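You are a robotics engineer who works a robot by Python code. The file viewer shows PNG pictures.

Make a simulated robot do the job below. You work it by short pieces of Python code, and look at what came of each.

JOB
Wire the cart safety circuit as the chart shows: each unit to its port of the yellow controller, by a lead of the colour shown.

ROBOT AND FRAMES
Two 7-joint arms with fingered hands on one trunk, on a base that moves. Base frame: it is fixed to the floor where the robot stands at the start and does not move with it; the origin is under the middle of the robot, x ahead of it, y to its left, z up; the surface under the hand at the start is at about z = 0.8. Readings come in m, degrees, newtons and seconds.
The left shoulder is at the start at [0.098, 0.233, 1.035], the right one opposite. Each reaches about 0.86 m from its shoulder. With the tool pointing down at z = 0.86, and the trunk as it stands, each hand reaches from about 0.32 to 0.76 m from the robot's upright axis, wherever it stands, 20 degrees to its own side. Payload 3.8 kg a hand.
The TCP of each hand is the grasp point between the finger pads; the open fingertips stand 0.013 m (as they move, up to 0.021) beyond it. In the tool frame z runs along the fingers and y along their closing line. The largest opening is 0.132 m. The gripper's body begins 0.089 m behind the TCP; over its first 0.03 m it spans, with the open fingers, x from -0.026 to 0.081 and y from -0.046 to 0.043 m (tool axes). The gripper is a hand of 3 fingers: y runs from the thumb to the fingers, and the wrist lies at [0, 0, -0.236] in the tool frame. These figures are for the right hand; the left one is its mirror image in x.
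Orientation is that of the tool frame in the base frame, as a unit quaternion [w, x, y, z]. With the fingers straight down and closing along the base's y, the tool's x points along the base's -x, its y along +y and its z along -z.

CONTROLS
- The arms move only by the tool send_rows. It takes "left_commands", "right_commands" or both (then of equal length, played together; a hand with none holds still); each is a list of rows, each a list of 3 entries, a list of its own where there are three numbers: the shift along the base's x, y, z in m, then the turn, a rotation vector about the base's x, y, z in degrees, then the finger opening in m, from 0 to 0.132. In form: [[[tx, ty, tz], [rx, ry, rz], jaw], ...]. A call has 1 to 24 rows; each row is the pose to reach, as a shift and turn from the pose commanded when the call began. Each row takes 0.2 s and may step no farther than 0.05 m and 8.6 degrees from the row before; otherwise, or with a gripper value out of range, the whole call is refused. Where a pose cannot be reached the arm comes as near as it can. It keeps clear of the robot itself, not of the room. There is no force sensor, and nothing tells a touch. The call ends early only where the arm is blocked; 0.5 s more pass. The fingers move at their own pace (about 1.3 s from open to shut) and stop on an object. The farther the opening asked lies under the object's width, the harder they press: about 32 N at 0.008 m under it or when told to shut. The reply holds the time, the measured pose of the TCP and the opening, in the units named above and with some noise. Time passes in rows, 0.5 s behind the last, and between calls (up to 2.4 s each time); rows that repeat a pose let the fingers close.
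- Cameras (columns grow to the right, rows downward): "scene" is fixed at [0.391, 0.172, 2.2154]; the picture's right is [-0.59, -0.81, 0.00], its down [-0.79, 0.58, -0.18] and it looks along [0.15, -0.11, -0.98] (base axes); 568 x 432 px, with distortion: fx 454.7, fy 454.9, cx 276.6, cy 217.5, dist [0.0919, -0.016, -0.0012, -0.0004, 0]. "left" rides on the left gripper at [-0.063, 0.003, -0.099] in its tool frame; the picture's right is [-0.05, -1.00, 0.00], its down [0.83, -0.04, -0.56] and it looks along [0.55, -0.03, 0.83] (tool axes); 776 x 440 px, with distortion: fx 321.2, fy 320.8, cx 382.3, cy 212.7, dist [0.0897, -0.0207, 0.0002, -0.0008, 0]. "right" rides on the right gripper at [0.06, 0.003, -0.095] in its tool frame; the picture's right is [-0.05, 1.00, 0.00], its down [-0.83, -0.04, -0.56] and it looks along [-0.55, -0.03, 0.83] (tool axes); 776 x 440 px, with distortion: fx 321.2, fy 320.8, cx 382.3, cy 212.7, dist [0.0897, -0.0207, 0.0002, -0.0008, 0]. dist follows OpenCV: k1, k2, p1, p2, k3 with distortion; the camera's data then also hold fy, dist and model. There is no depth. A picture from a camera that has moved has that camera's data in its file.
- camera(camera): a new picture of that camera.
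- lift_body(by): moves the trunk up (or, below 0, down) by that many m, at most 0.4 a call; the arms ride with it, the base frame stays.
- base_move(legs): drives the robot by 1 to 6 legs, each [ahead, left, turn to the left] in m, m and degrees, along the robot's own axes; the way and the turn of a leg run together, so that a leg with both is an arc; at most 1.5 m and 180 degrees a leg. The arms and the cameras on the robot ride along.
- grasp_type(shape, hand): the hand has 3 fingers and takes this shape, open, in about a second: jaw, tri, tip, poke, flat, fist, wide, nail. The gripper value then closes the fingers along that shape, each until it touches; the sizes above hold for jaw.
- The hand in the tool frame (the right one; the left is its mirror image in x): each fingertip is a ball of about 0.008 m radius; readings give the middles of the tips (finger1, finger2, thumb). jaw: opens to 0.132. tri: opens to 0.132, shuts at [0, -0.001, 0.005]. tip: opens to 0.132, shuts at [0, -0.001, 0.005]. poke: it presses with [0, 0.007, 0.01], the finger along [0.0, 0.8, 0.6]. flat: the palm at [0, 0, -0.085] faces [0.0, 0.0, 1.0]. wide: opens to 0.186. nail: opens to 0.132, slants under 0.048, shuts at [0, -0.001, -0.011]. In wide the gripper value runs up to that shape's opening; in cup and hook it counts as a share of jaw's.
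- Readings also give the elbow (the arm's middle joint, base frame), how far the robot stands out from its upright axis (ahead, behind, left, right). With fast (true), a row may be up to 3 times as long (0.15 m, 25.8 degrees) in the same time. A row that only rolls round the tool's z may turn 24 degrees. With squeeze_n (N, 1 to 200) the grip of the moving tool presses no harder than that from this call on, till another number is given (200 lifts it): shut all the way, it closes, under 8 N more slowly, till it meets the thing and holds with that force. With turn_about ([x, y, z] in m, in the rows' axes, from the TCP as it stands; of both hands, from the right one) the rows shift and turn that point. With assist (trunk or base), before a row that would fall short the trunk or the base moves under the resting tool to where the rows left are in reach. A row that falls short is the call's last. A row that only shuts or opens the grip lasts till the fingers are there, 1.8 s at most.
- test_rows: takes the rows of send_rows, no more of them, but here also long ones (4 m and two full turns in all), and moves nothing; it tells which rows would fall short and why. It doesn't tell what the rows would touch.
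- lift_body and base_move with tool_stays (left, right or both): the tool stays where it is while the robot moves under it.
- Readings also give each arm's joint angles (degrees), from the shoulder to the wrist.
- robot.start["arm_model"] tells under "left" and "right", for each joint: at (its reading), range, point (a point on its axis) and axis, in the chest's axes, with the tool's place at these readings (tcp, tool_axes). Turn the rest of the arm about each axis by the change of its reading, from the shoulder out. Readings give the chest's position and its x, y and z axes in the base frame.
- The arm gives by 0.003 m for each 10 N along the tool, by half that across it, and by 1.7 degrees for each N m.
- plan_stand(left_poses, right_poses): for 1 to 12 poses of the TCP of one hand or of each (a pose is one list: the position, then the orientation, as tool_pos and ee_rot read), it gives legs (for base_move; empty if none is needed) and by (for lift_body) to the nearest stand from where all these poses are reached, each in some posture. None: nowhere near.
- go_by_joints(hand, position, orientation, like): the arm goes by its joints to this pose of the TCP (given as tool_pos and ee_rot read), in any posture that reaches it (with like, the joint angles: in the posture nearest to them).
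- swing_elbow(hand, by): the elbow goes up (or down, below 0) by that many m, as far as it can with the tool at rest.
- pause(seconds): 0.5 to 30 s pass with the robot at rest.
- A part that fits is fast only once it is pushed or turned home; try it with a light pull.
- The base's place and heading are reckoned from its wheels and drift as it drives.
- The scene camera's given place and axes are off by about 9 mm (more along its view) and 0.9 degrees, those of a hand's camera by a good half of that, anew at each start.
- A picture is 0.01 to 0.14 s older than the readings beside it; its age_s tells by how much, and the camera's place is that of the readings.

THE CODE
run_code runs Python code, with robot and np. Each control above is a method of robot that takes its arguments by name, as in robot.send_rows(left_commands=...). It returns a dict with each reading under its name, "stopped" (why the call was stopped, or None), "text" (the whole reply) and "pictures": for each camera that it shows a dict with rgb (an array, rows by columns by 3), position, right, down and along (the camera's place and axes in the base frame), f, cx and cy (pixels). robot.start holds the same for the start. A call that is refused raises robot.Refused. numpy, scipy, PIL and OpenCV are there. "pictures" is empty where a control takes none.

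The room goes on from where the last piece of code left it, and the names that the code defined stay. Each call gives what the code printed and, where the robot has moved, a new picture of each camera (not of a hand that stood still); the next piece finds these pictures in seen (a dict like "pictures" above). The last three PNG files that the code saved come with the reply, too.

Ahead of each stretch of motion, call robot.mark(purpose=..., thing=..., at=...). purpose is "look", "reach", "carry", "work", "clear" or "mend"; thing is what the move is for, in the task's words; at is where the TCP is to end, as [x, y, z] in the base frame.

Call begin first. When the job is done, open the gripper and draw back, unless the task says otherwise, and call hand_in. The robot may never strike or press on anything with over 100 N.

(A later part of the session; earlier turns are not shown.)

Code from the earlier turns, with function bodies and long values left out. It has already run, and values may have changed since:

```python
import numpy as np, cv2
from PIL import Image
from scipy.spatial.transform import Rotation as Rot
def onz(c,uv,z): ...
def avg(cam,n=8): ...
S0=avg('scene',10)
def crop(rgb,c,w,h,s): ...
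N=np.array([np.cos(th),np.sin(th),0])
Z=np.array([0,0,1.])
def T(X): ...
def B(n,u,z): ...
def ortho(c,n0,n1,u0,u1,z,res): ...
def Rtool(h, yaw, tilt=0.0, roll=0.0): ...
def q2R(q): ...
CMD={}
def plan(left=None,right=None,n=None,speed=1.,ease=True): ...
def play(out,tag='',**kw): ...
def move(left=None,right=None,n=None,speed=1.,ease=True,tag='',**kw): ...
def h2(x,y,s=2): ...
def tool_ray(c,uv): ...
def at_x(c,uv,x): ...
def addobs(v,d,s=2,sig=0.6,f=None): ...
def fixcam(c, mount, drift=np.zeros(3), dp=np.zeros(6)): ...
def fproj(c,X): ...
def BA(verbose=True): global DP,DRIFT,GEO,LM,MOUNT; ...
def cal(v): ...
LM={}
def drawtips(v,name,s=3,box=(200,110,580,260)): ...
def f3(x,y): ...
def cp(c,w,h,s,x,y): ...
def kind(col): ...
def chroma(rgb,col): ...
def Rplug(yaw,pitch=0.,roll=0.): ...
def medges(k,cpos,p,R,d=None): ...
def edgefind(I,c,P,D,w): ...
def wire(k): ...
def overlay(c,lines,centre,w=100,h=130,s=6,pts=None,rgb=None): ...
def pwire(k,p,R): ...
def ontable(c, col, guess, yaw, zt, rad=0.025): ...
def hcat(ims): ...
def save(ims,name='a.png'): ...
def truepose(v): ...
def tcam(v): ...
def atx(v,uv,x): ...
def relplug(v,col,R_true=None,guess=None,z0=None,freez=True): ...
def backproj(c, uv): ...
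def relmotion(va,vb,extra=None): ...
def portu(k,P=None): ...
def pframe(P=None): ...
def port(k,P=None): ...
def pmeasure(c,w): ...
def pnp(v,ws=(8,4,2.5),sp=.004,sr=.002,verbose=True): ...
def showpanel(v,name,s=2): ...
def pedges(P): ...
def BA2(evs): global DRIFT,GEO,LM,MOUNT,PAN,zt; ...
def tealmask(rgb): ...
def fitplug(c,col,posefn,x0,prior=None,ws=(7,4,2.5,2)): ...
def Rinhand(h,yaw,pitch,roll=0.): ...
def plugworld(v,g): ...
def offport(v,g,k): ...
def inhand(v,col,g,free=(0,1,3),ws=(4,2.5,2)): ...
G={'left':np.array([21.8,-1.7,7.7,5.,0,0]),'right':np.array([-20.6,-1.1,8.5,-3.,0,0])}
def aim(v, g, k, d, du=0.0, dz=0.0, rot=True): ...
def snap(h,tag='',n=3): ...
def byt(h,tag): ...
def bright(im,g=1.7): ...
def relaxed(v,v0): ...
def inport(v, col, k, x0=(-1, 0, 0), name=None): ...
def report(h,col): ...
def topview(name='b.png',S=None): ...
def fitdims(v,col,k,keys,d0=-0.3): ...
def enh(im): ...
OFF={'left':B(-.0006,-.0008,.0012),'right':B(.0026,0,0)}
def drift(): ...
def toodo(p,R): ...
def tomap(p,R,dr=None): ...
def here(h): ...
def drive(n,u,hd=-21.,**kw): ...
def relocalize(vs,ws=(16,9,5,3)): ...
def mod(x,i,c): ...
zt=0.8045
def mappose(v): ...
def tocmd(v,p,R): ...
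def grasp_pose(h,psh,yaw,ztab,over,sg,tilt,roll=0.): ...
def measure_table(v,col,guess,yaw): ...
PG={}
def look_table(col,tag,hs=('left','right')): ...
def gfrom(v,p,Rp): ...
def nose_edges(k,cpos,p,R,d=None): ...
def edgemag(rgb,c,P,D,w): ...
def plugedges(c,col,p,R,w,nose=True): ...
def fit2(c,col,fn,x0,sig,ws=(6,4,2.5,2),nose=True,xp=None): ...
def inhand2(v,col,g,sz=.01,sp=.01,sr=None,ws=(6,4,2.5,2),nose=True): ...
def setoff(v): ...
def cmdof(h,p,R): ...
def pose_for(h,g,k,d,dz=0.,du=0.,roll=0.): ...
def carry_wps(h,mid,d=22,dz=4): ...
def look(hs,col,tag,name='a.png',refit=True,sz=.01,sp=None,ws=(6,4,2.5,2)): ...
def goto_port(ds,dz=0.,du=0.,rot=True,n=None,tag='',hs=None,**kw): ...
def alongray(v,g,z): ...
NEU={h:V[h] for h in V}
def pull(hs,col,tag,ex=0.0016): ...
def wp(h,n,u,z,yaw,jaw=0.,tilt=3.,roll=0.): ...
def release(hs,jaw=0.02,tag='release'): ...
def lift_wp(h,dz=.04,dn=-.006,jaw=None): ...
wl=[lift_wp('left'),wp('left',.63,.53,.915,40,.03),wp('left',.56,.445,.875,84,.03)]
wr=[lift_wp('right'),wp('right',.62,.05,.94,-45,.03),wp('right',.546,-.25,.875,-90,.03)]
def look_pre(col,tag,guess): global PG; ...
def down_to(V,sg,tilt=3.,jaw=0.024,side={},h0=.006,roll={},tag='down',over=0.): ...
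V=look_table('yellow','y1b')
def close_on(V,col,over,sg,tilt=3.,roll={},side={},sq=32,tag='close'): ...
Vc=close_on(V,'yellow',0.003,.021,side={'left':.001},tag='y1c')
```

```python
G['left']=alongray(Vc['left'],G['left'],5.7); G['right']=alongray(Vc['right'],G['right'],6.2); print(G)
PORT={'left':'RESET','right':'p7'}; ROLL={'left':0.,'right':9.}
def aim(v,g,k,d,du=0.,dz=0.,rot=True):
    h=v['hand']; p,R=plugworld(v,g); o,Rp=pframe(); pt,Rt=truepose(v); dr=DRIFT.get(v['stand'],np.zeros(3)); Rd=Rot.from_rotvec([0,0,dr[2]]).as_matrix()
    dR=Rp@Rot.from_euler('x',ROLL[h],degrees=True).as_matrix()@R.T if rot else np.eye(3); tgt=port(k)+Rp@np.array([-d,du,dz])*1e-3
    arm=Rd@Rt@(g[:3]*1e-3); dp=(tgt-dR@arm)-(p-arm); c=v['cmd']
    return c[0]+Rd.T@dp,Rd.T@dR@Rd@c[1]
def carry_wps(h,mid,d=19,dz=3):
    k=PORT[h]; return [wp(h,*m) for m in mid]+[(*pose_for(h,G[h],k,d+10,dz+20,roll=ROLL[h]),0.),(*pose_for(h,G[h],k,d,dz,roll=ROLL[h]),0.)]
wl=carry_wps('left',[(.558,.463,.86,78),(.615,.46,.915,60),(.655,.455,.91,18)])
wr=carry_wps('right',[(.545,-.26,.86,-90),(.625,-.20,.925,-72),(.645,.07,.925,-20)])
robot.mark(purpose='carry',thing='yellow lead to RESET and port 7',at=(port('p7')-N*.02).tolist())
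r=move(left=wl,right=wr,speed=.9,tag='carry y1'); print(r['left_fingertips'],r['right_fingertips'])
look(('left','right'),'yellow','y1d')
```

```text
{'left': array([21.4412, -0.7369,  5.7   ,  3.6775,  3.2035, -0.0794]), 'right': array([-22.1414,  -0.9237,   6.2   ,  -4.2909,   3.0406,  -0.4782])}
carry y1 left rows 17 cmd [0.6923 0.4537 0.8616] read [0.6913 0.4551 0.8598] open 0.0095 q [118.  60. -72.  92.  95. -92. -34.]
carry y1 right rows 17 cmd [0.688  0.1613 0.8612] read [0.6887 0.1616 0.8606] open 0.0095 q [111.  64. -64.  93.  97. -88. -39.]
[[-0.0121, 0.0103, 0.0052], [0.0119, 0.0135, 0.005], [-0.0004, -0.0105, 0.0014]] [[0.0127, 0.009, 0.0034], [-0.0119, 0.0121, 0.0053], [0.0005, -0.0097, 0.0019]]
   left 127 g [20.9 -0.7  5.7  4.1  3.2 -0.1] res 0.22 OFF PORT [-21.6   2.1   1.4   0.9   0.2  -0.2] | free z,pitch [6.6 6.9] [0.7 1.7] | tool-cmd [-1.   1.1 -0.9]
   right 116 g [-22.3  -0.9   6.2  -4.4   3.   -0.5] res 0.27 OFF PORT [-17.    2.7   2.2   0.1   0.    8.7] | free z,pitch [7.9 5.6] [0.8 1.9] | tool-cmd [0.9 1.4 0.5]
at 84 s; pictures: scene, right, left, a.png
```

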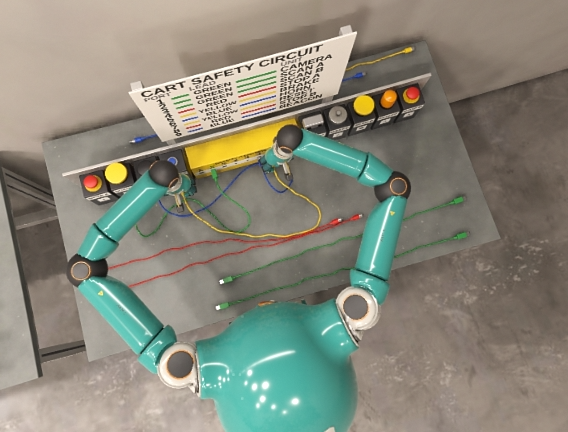

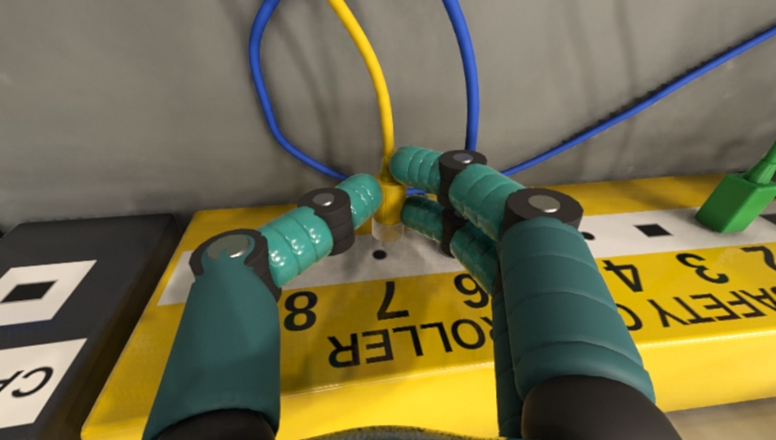

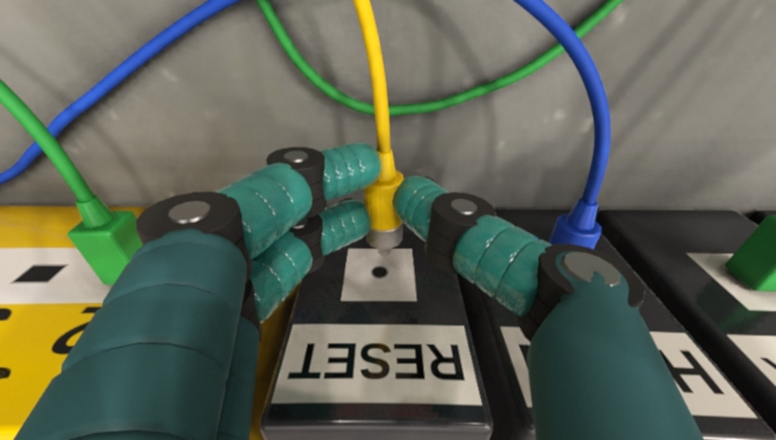

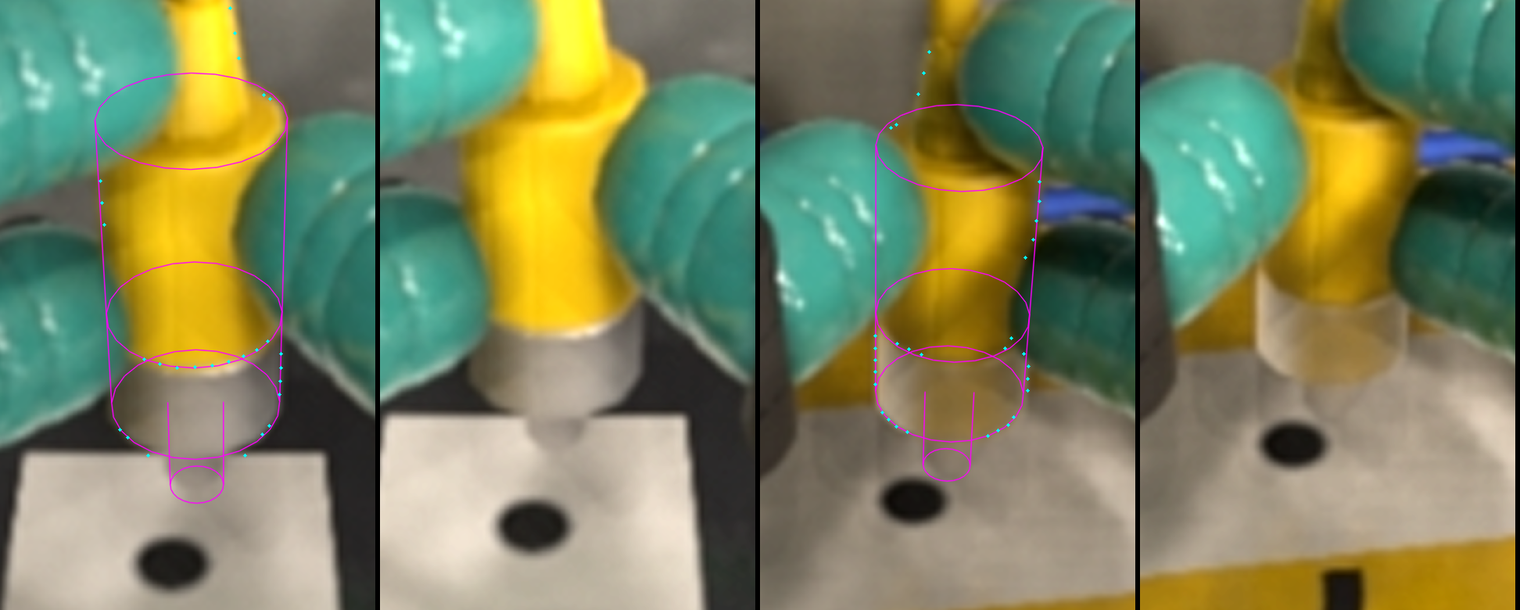

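```python
G['right'][4]+=1.; G['left'][4]+=.5
robot.mark(purpose='work',thing='plug the yellow lead into RESET and port 7',at=(port('p7')-N*.02).tolist())
goto_port([14,10.],n=3,tag='mouth y1')
look(('left','right'),'yellow','y1e')
```

```text
mouth y1 left rows 3 cmd [0.704  0.4517 0.8605] read [0.7033 0.4517 0.8597] open 0.0094 q [118.  57. -74.  87.  95. -92. -37.]
mouth y1 right rows 3 cmd [0.695  0.1584 0.8594] read [0.6944 0.1572 0.8579] open 0.0095 q [110.  63. -64.  90.  97. -88. -41.]
{'left': [[-0.0121, 0.0103, 0.0052], [0.0116, 0.012, 0.0047], [-0.0004, -0.0105, 0.0014]], 'right': [[0.0127, 0.009, 0.0034], [-0.0119, 0.0121, 0.0053], [0.0005, -0.0097, 0.0019]]}
   left 109 g [20.8 -1.   5.7  4.6  3.7 -0.1] res 0.22 OFF PORT [-9.7  0.2  0.7  0.6 -0.   0. ] | free z,pitch [7.5 3.6] [0.6 1.4] | tool-cmd [-0.7  1.  -0.2]
   right 121 g [-20.3   3.3   6.2  -5.9   4.   -0.5] res 0.00 OFF PORT [-13.1   3.8   1.3  -1.5  -0.1   8.8] | free z,pitch [5.6 4.6] [3.6 4.9] | tool-cmd [0.2 1.3 1.2]
at 89 s; pictures: scene, right, left, a.png
```

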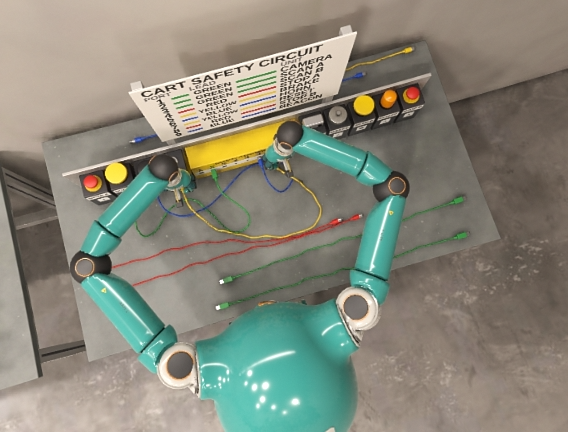

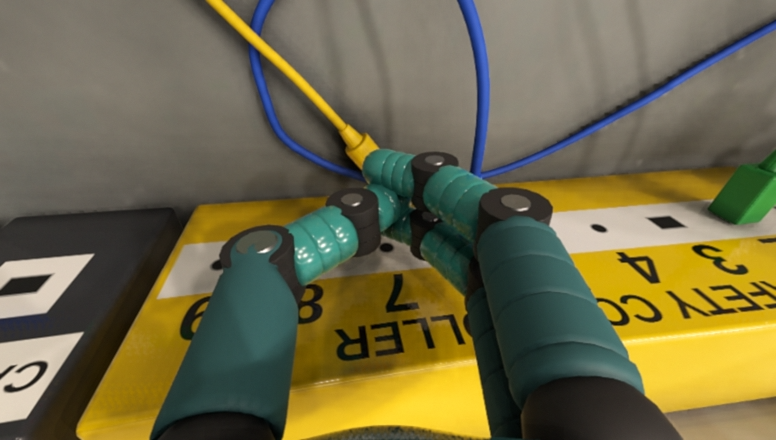

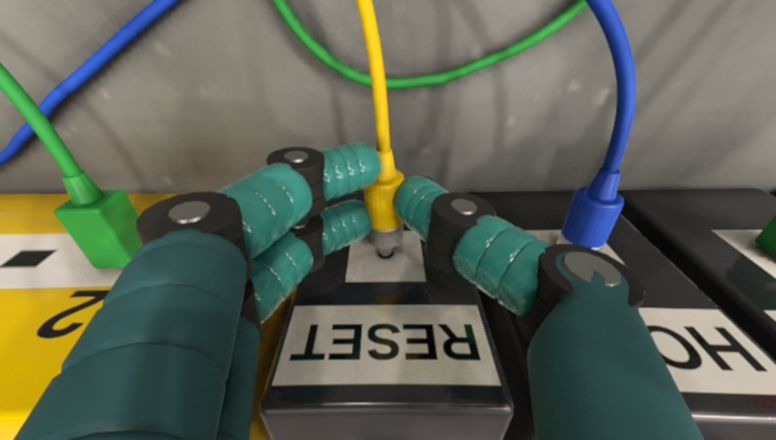

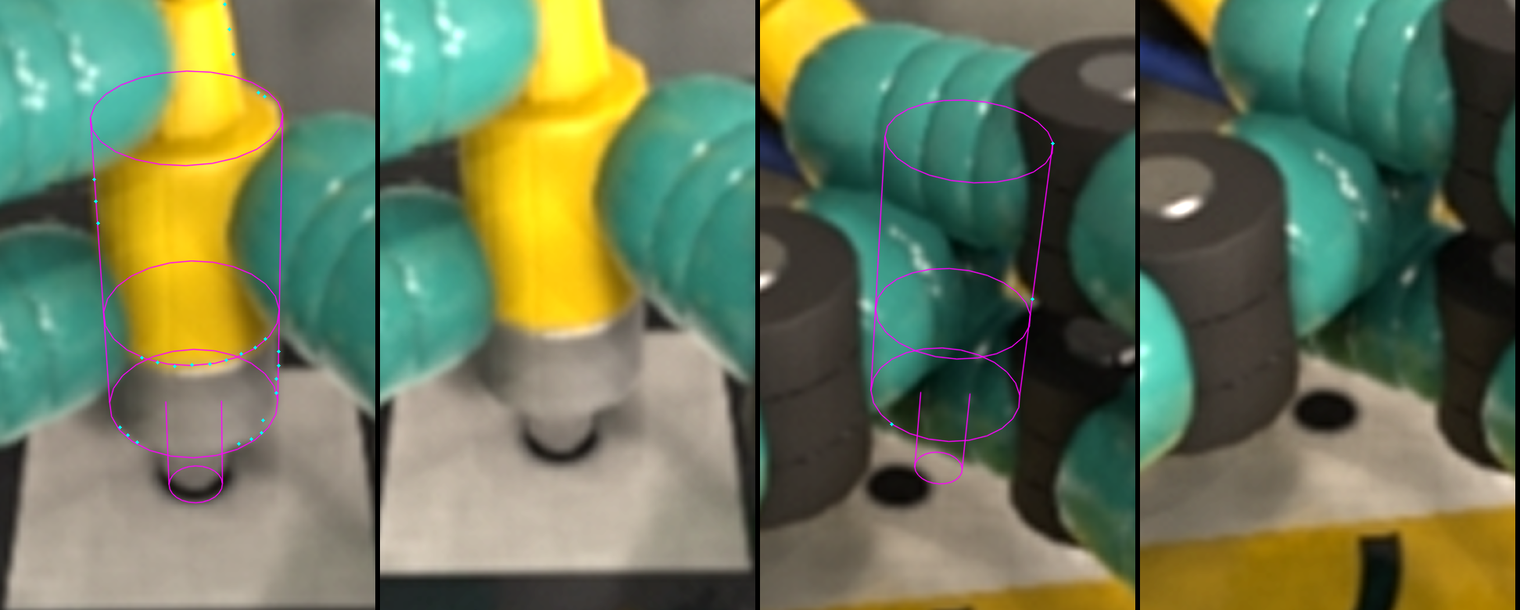

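```python
G['left']=alongray(V['left'],G['left'],6.4); print(offport(V['left'],G['left'],'RESET').round(1))
NEU={'left':V['left']}; VR=V['right']
goto_port([7,3,-3.2],hs=('left',),n=4,ease=False,tag='push y1 L',squeeze_n=22,rot=False)
look(('left',),'yellow','y1f',refit=False)
S1=topview()
```

```text
[-9.2  0.2  0.   0.6 -0.   0. ]
push y1 L left rows 4 cmd [0.7163 0.4512 0.8605] read [0.7122 0.4509 0.8596] open 0.0092 q [118.  56. -74.  84.  95. -92. -40.]
{'left': [[-0.0119, 0.0109, 0.0055], [0.0116, 0.012, 0.0047], [0.0005, -0.011, 0.0032]]}
   left 86 g [20.6 -1.2  6.4  5.3  3.7 -0.1] res 0.23 OFF PORT [-0.9 -0.2  0.1  1.  -0.5  0.2] | free z,pitch [7.4 4.7] [0.7 1.4] | tool-cmd [-4.   0.7  0.1]
at 91 s; pictures: scene, left, a.png, b.png
```

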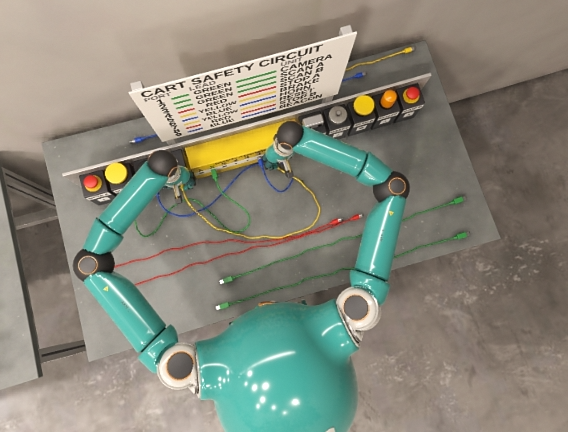

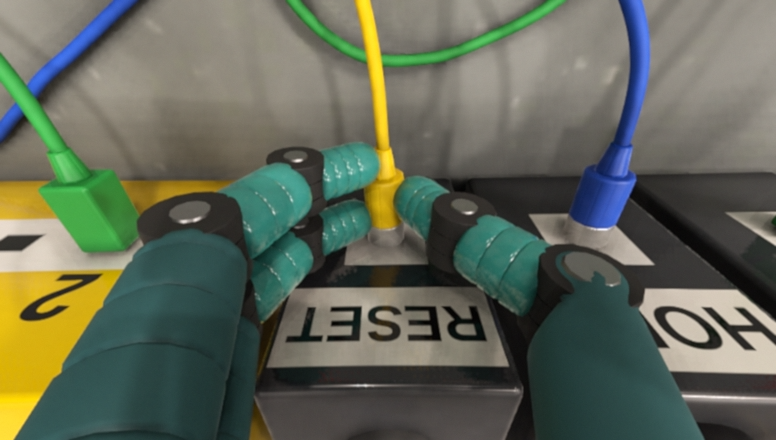

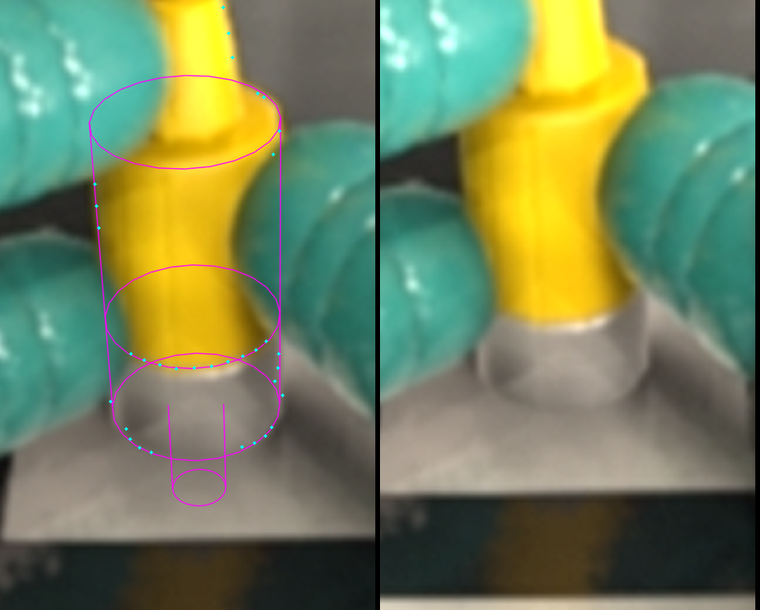

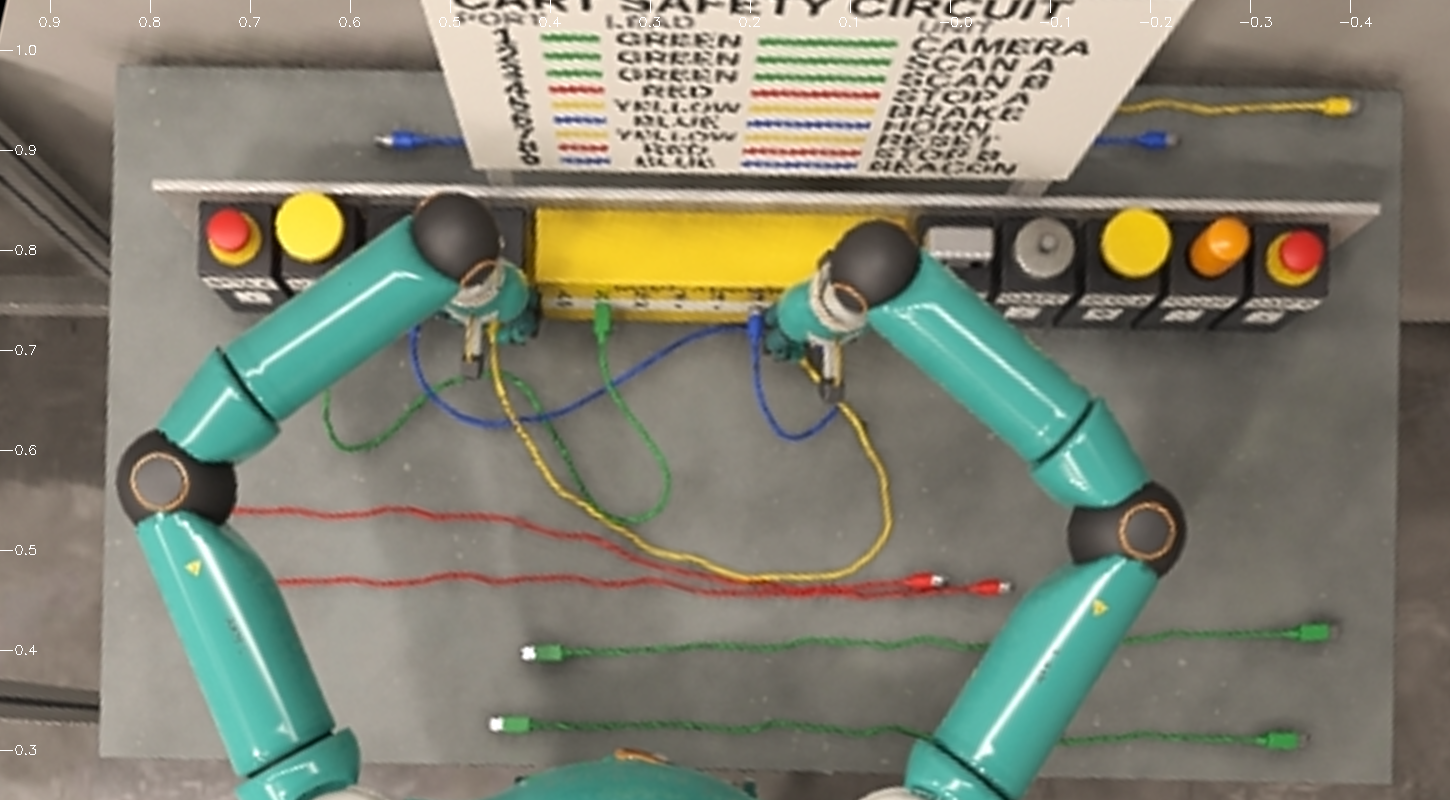

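```python
c=cal(VR); X=onz(c,[(361,149),(346,129),(290,78)],zt+.007); print(T(X)); d=T(X[0]-X[2]); yaw=np.degrees(np.arctan2(d[1],d[0])); print(yaw)
setoff(VR)
f=pframe()[1][:,0]; vr2=relaxed(V['left'],NEU['left'])
t=T(X[0]); fw=np.array([np.cos(np.radians(yaw)),np.sin(np.radians(yaw))])
robot.mark(purpose='mend',thing='the fallen yellow plug',at=X[0].tolist())
wr=[wp('right',t[0]-.022*fw[0],t[1]-.022*fw[1],.872,25,.024)]
print(T(wr[0][0]),here('right'))
r=move(left=[(vr2['cmd'][0]-f*.0016,CMD['left'][1],0.)],right=wr,n=4,tag='pull y1')
look(('left',),'yellow','y1g',refit=False); print((T(truepose(V['left'])[0]-V['left']['cmd'][0]-(truepose(NEU['left'])[0]-NEU['left']['cmd'][0]))*1e3).round(1))
VL=V['left']; Vt=look_pre('yellow','y2a',{'right':(X[0],yaw)})
```

```text
[[0.6962 0.1549 0.8115]
 [0.685  0.1478 0.8115]
 [0.6606 0.1251 0.8115]]
39.910306493773504
[0.6797 0.1395 0.8708] [0.6947 0.1597 0.8606]
pull y1 left rows 4 cmd [0.7114 0.451  0.8607] read [0.7117 0.4508 0.8597] open 0.0092 q [118.  56. -73.  85.  95. -92. -39.]
pull y1 right rows 4 cmd [0.6797 0.1395 0.8708] read [0.6799 0.1388 0.8699] open 0.0237 q [113.  64. -65.  94.  94. -95. -59.]
   left 89 g [21.2 -1.2  6.4  5.1  3.7 -0.1] res 0.16 OFF PORT [-0.9 -0.3  0.1  1.1 -0.2  0.1] | free z,pitch [7.6 4.8] [0.7 1.4] | tool-cmd [ 0.3  0.9 -0.3]
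[ 1.  -0.2 -0.1]
pnp right y2a 155 med 0.11 dp [-0.63  0.44  0.8 ] [-0.06 -0.02  0.12]
  right on table [714.8 168.3 811.8] 38.3 free [715.6 168.7 810.4  38.3] tool [679.4 141.2 872.1]
at 93 s; pictures: scene, right, a.png
```

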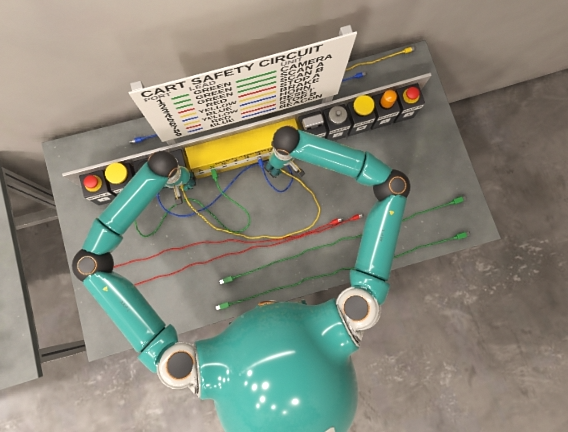

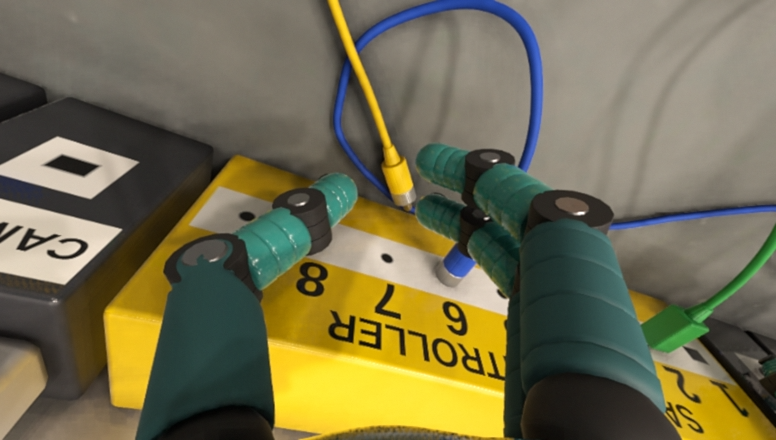

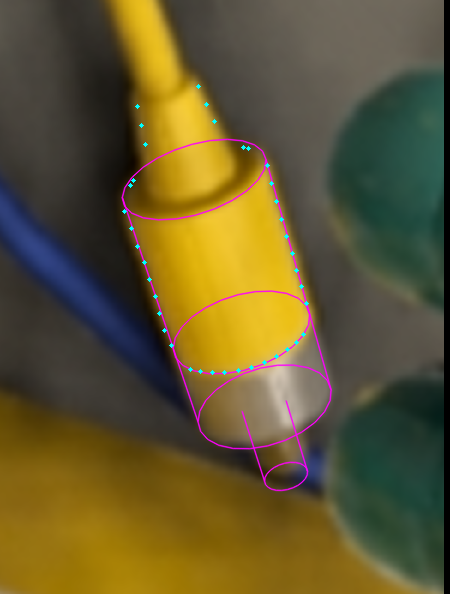

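```python
v=Vt['right']; c=cal(v)
print('yellow',T(onz(c,[(333,0),(348,45),(368,95),(385,142)],zt+.006)))
print('blue',T(onz(c,[(385,190),(345,145),(338,110),(348,65),(372,32),(410,10),(460,2)],zt+.003)))
S=avg('scene',6); S.update(hand='scene',stand=0,dp=S0['dp'])
def zoomtop(S,n0,n1,u0,u1,name,res=.0004,z=.003):
    o=ortho(cal(S),n0,n1,u0,u1,zt+z,res)
    for u in np.arange(np.ceil(u0*20)/20,u1,.05):
        x=int(round((u1-u)/res)); cv2.line(o,(x,0),(x,o.shape[0]),(200,200,200),1); cv2.putText(o,'%.2f'%u,(x+2,16),0,0.5,(255,255,255))
    for n in np.arange(np.ceil(n0*20)/20,n1,.05):
        y=int(round((n1-n)/res)); cv2.line(o,(0,y),(o.shape[1],y),(200,200,200),1); cv2.putText(o,'%.2f'%n,(2,y-3),0,0.5,(255,255,255))
    Image.fromarray(o).save(name)
zoomtop(S,.42,.76,-.12,.32,'a.png')
```

```text
yellow [[0.6321 0.0974 0.8105]
 [0.6457 0.1085 0.8105]
 [0.6633 0.1248 0.8105]
 [0.6839 0.1425 0.8105]]
blue [[0.7156 0.1552 0.8075]
 [0.6955 0.1222 0.8075]
 [0.6776 0.1127 0.8075]
 [0.6545 0.111  0.8075]
 [0.6371 0.1171 0.8075]
 [0.6231 0.13   0.8075]
 [0.6126 0.1492 0.8075]]
at 93 s; pictures: a.png
```

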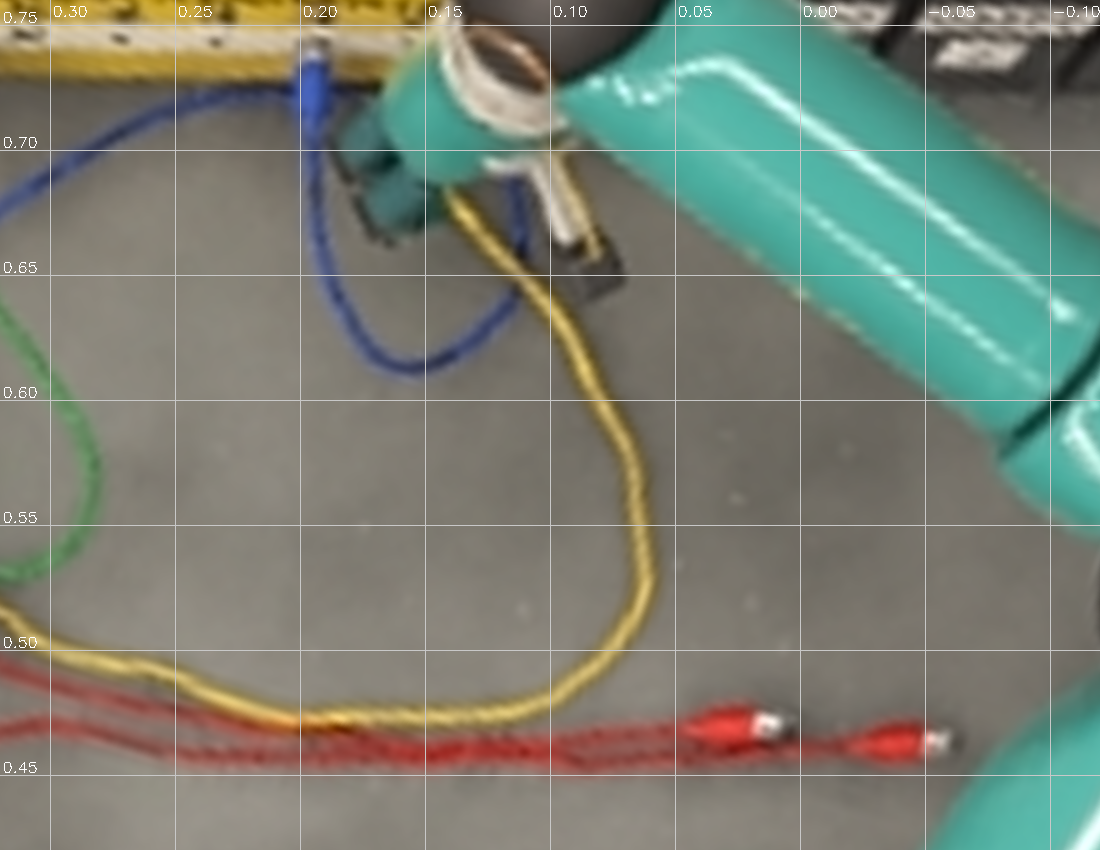

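```python
setoff(Vt['right']); V['left']=VL
robot.mark(purpose='mend',thing='cord of the fallen yellow plug',at=B(.615,.088,.816).tolist())
setoff(NEU['left']); cl=relaxed(V['left'],NEU['left'])['cmd'][0]; RL=CMD['left'][1]
Wr=plan(right=[wp('right',.63,.098,.86,27,.022,0),wp('right',.615,.088,.826,27,.022,0)],n=5)['right']
Wl=[[cl,RL,0.],[cl,RL,.021],[cl,RL,.021],[cl+Z*.015,RL,.021],[cl+Z*.045-N*.01,RL,.021]]
r=play({'left':Wl,'right':Wr},'to cord')
v=snap('right','cord'); v['dp']=np.zeros(6); pnp(v); c=cal(v)
I=chroma(v['rgb'],'yellow')
pts=[(np.average(np.arange(360,415),weights=np.clip(I[y,360:415]-30,0,None)+1e-6),y) for y in(150,170,190,210,230)]; print(pts)
X=onz(c,pts,zt+.004); pt,Rt=mappose(v); print(T(X),((X-pt)@Rt*1e3).round(1))
```

```text
to cord left rows 5 cmd [0.7023 0.4508 0.9057] read [0.7009 0.4496 0.901 ] open 0.0217 q [123.  58. -73.  86.  98. -96. -38.]
to cord right rows 5 cmd [0.6154 0.0862 0.8247] read [0.6163 0.0859 0.8248] open 0.0223 q [107.  76. -67. 110.  95. -91. -59.]
pnp right cord 75 med 0.11 dp [0.29 1.21 0.12] [-0.09 -0.05  0.02]
[(np.float64(385.1159031046164), 150), (np.float64(384.1826284074732), 170), (np.float64(383.6959803560831), 190), (np.float64(386.78559178695104), 210), (np.float64(393.567838742172), 230)]
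[[0.6045 0.0829 0.8085]
 [0.6134 0.0864 0.8085]
 [0.6229 0.0904 0.8085]
 [0.6325 0.0964 0.8085]
 [0.6423 0.1045 0.8085]] [[ 12.2  -0.2  18.6]
 [  2.7  -1.1  18.6]
 [ -7.6  -1.9  18.6]
 [-18.9  -1.   18.6]
 [-31.3   1.9  18.6]]
at 95 s; pictures: scene, right, left
```

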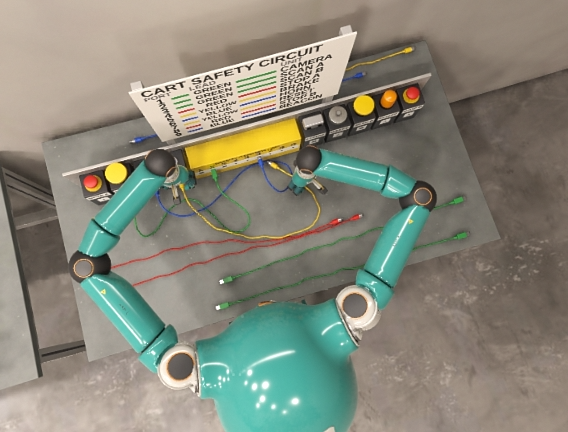

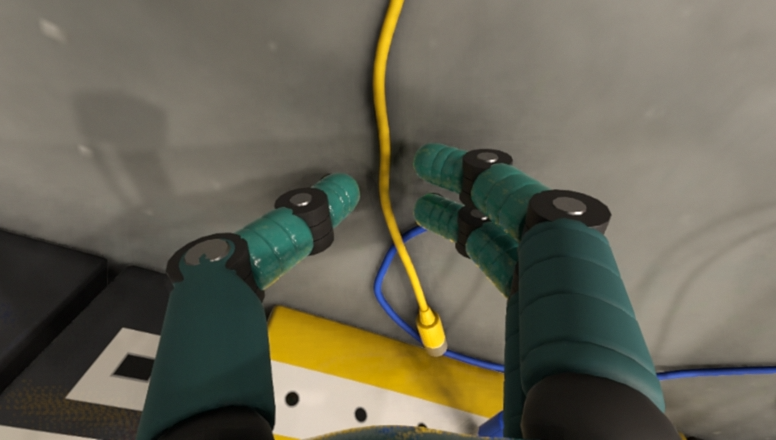

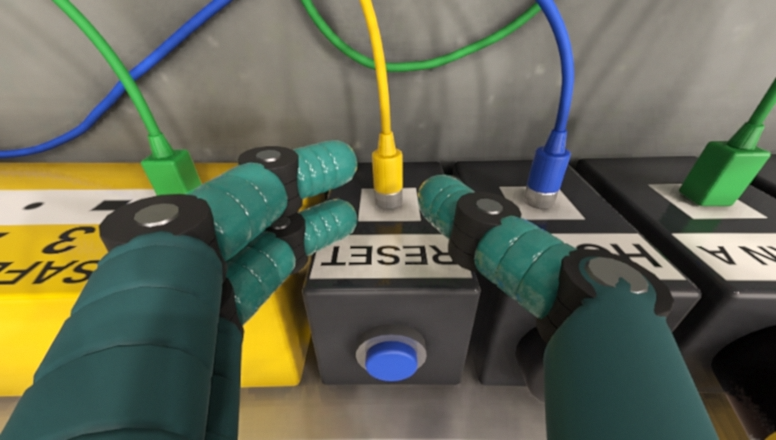

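```python
p,R,_=CMD['right']; p=p-Z*.0125-R[:,1]*.0005
r=play({'right':[[p+Z*.005,R,.022],[p,R,.022],[p,R,0.]]},'pinch cord',squeeze_n=14); print(r['right_fingertips'])
v0=snap('right','cord2'); Image.fromarray(crop(v0['rgb'],(388,200),200,150,4)).save('a.png')
r=move(right=[wp('right',.607,.08,.832,25,0,0),wp('right',.585,.03,.835,12,0,0),wp('right',.575,.005,.822,5,0,0)],speed=.5,tag='drag'); print(r['right_fingertips'])
```

```text
pinch cord right rows 3 cmd [0.6156 0.0858 0.8122] read [0.6152 0.085  0.8136] open 0.0093 q [106.  76. -67. 110.  94. -90. -59.]
[[0.0124, 0.0124, 0.0053], [-0.0121, 0.0112, 0.0051], [-0.0005, -0.0138, 0.004]]
drag right rows 8 cmd [0.5755 0.0032 0.8207] read [0.5761 0.0019 0.8197] open 0.0 q [100.  93. -65. 117.  98. -86. -47.]
[[0.0119, 0.0038, 0.0046], [-0.0119, 0.0036, 0.0064], [-0.0005, -0.0067, 0.005]]
at 99 s; pictures: scene, right, a.png
```

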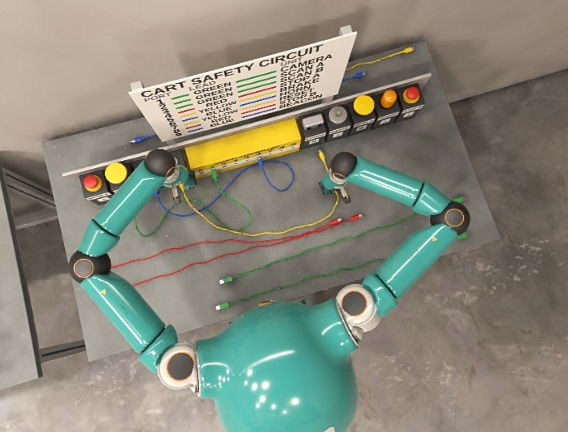

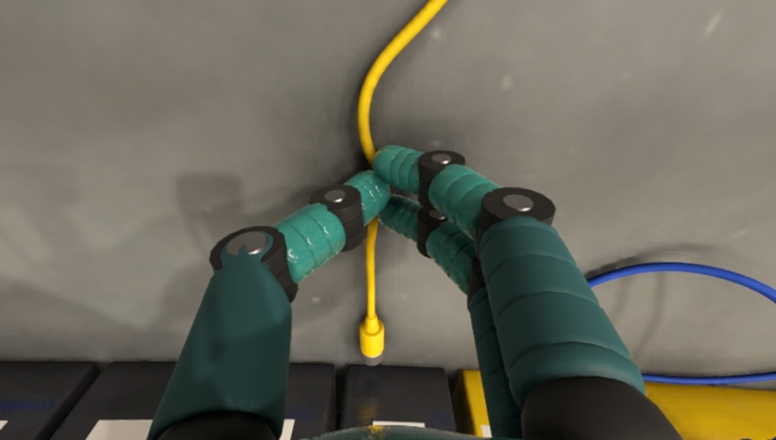

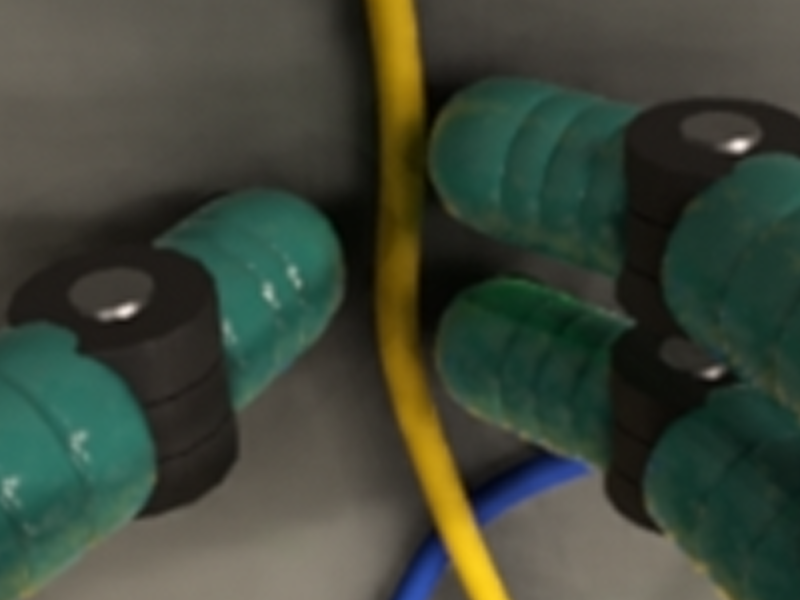

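```python
v=snap('right','y2b'); v['dp']=np.zeros(6); pnp(v)
X=onz(cal(v),[(371,340)],zt+.007)[0]; ps,y,pf,im=measure_table(v,'yellow',X,0); PG['right']=(ps,y)
robot.mark(purpose='mend',thing='grip the yellow plug again',at=ps.tolist())
p,R=grasp_pose('right',ps,y,zt,0,.021,3.); pc,Rc=tocmd(v,p,R); p0,R0c,_=CMD['right']
W=[[p0,R0c,.025]]; CMD['right'][2]=.025
W+=plan(right=[(p0+Z*.02+N*.01,R0c,.026),(pc+Z*.024-N*.012,Rc,.026),(pc+Z*.005,Rc,.024)],speed=.7)['right']
r=play({'right':W},'to plug')
Vt=look_table('yellow','y2c',hs=('right',))
```

```text
pnp right y2b 14 med 0.04 dp [ 0.31 -0.01  0.74] [ 0.02 -0.   -0.01]
  right on table [701.3   0.2 811.8] 1.2 free [705.8   0.2 808.9   1.3] tool [574.1   4.4 823.1]
to plug right rows 7 cmd [ 0.6814 -0.0009  0.8206] read [ 0.6814 -0.0014  0.82  ] open 0.024 q [104.  79. -67.  93.  93. -88. -53.]
pnp right y2c 115 med 0.12 dp [-0.32  2.14  0.69] [ 0.06 -0.03  0.17]
  right on table [711.  -13.7 811.8] -13.0 free [712.9 -13.9 809.4 -12.9] tool [681.6  -0.3 821.9]
at 101 s; pictures: scene, right, a.png
```

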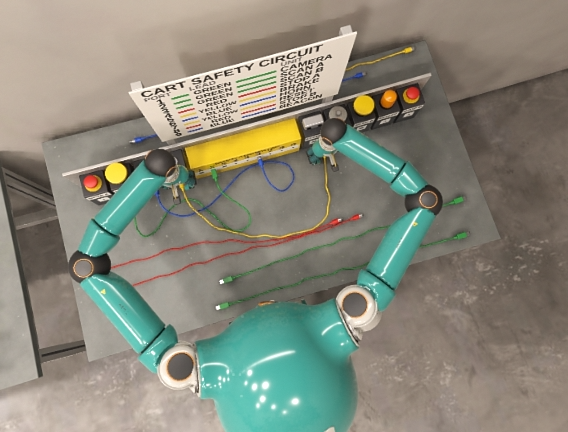

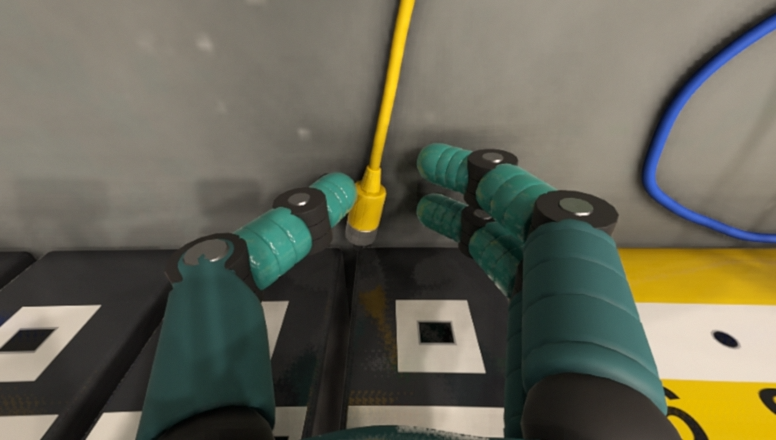

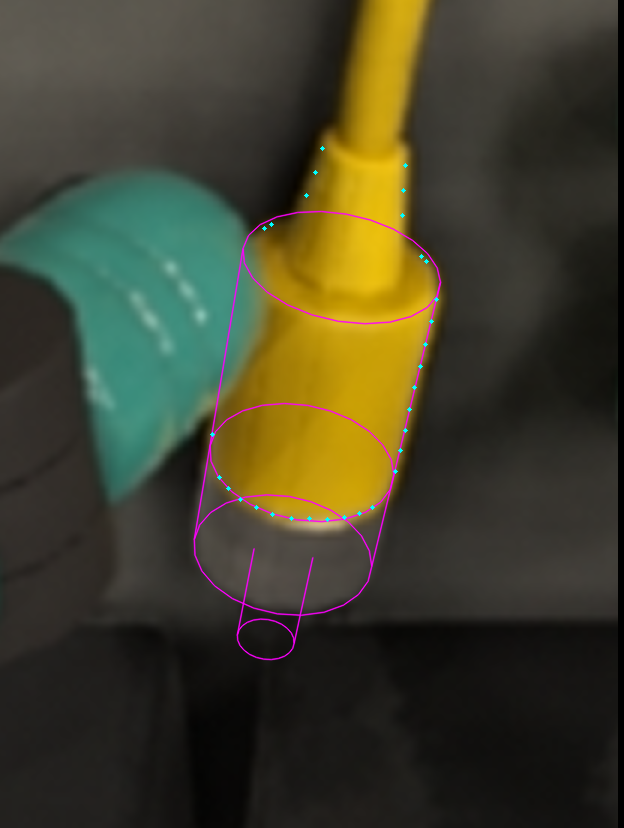

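```python
def close_on(V,col,over,sg,tilt=3.,roll={},side={},dyaw={},sq=20,tag='close',pre=None):
    W={}
    for h,v in V.items():
        ps,y,pf=v['plug']; p,R=grasp_pose(h,ps,y,zt,over[h] if isinstance(over,dict) else over,sg,tilt,roll.get(h,0.)); R=Rot.from_euler('z',dyaw.get(h,0.),degrees=True).as_matrix()@R
        pc,Rc=tocmd(v,p,R); j=CMD[h][2]; ps_=Rc[:,1]*side.get(h,0.)
        W[h]=plan(**{h:[(pc+Z*max(.003,min(.008,CMD[h][0][2]-pc[2]))*(1 if pre else .5)+ps_,Rc,j)]},n=pre or 1)[h]+[[pc+ps_,Rc,j],[pc,Rc,0.],[pc,Rc,0.]]; setoff(v)
    r=play(W,tag,squeeze_n=sq); V2={}; ims=[]
    for h in V:
        v=snap(h,tag); V2[h]=v; v['dp']=np.zeros(6)
        if len(pmeasure(cal(v),5)[0])>12: pnp(v,ws=(6,3,2.5),sp=.0015)
        ps,y,pf=V[h]['plug']; g=gfrom(v,ps,Rplug(y)); g1,im,info=inhand2(v,col,g,ws=(8,5,3,2)); g2,_,i2=inhand2(v,col,g1,sz=4,ws=(3,2)); G[h]=g1; ims.append(im)
        print(' ',h,r[h+'_fingertips'],'expected',g.round(1),'fit',g1.round(1),'free z',g2[[0,2]].round(1),i2['sd'][2].round(1),'tool z %.1f'%(mappose(v)[0][2]*1e3),'read z',r[h+'_tool_pos'][2],'tool-cmd',(T(truepose(v)[0]-v['cmd'][0])*1e3).round(1),'before',(T(OFF[h])*1e3).round(1))
    save(ims); return V2
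Vc=close_on(Vt,'yellow',0.0035,.021,dyaw={'right':6.},pre=2,tag='y2d')
```

```text
y2d right rows 5 cmd [ 0.6901 -0.009   0.8134] read [ 0.6906 -0.0081  0.815 ] open 0.008 q [103.  79. -66.  92.  92. -87. -47.]
pnp right y2d 113 med 0.12 dp [ 0.45 -0.15  0.69] [ 0.12 -0.05  0.12]
  right [[0.0121, 0.0137, 0.0051], [-0.0122, 0.0127, 0.0057], [0.0, -0.0136, 0.0054]] expected [-21.1  -4.2   6.9  -6.2   2.6  -0.1] fit [-21.4  -3.3   6.9 -10.    2.6  -0.1] free z [-22.4   8.3] 0.9 tool z 817.4 read z 0.815 tool-cmd [0.8 1.9 4. ] before [1.  0.5 1.2]
at 103 s; pictures: scene, right, a.png
```

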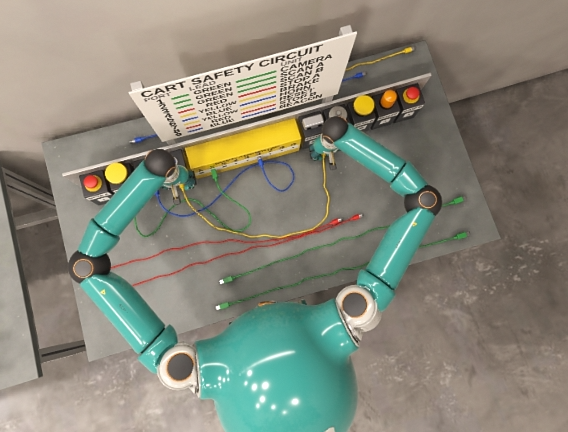

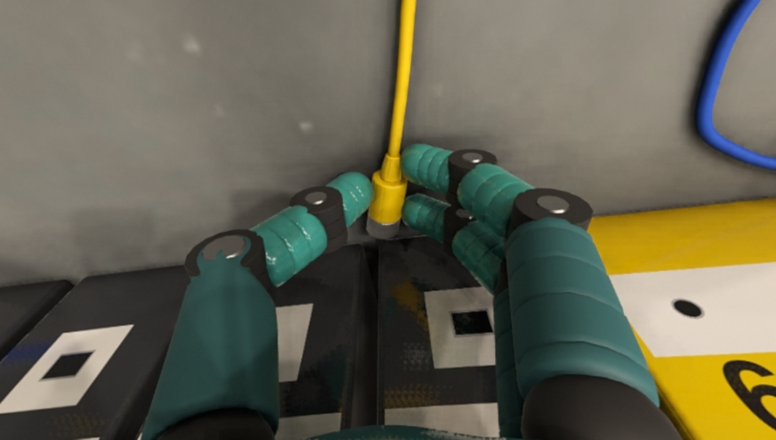

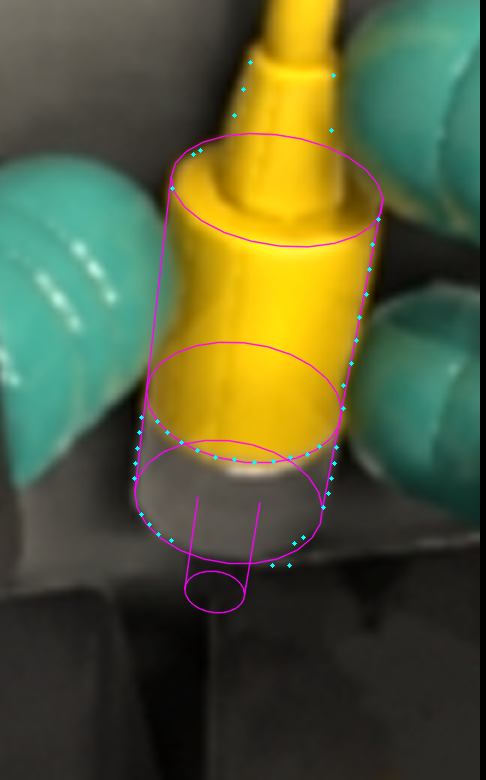

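```python
G['right']=np.array([-21.6,-1.0,6.9,-5.5,2.8,0.])
robot.mark(purpose='carry',thing='yellow plug to port 7',at=(port('p7')-N*.02).tolist())
p0,R0c,_=CMD['right']
W=[[p0+Z*.002,R0c,0.],[p0+Z*.004,R0c,0.]]; cs=list(CMD['right']); CMD['right']=list(W[-1])
W+=plan(right=carry_wps('right',[(.678,.0,.85,-5),(.665,.10,.885,2)],d=18,dz=2),speed=.8)['right']; CMD['right']=cs
r=play({'right':W},'carry y2'); print(r['right_fingertips'])
V={}; look(('right',),'yellow','y2e',ws=(8,5,3,2))
```

```text
carry y2 right rows 10 cmd [0.6875 0.1592 0.8609] read [0.6841 0.1594 0.8595] open 0.0081 q [110.  65. -64.  94.  97. -87. -40.]
[[0.0125, 0.0119, 0.004], [-0.0119, 0.0121, 0.0057], [0.0009, -0.011, 0.0045]]
   right 120 g [-21.1  -2.1   6.9  -9.3   2.8   0. ] res 0.42 OFF PORT [-21.5   0.7   1.9  -3.7  -0.5   9.1] | free z,pitch [10.6  0.4] [0.9 2.1] | tool-cmd [-2.   2.4  1.3]
at 105 s; pictures: scene, right, a.png
```

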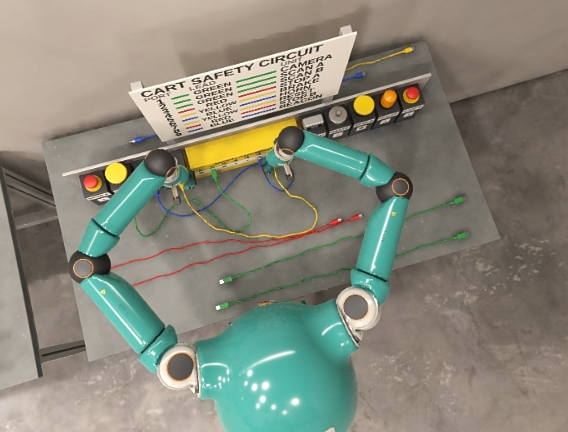

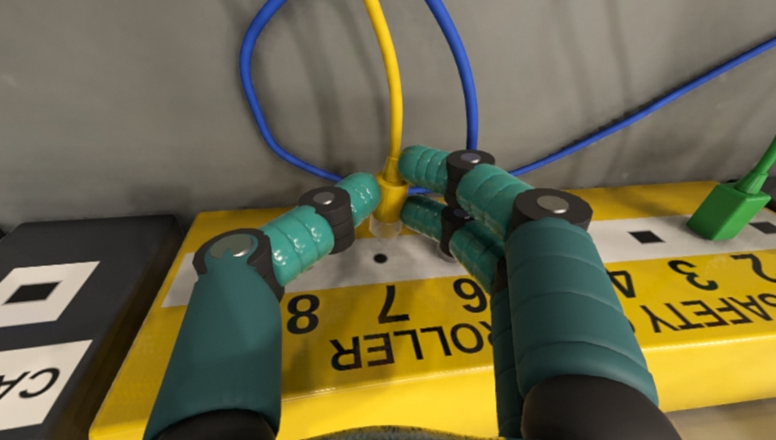

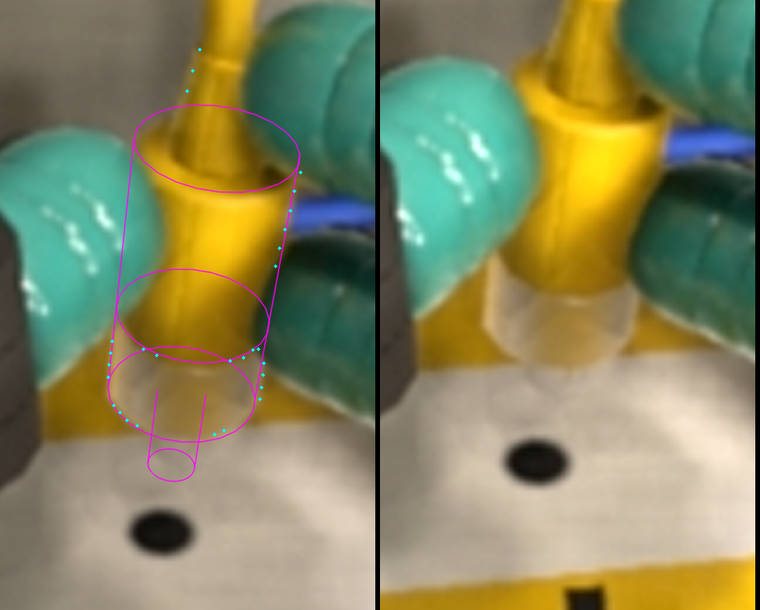

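```python
def cmp(vs,name='a.png',g=1.35):
    ims=[]
    for v in vs:
        im=bright(crop(v['rgb'],(387,200),70,110,8),g)
        for y in range(0,im.shape[0],80): cv2.line(im,(0,y),(25,y),(255,0,255),1); cv2.line(im,(270,y),(290,y),(255,0,255),1)
        ims.append(im)
    save(ims,name)
cmp([Vc['right'],V['right']])
```

```text
at 105 s; pictures: a.png
```

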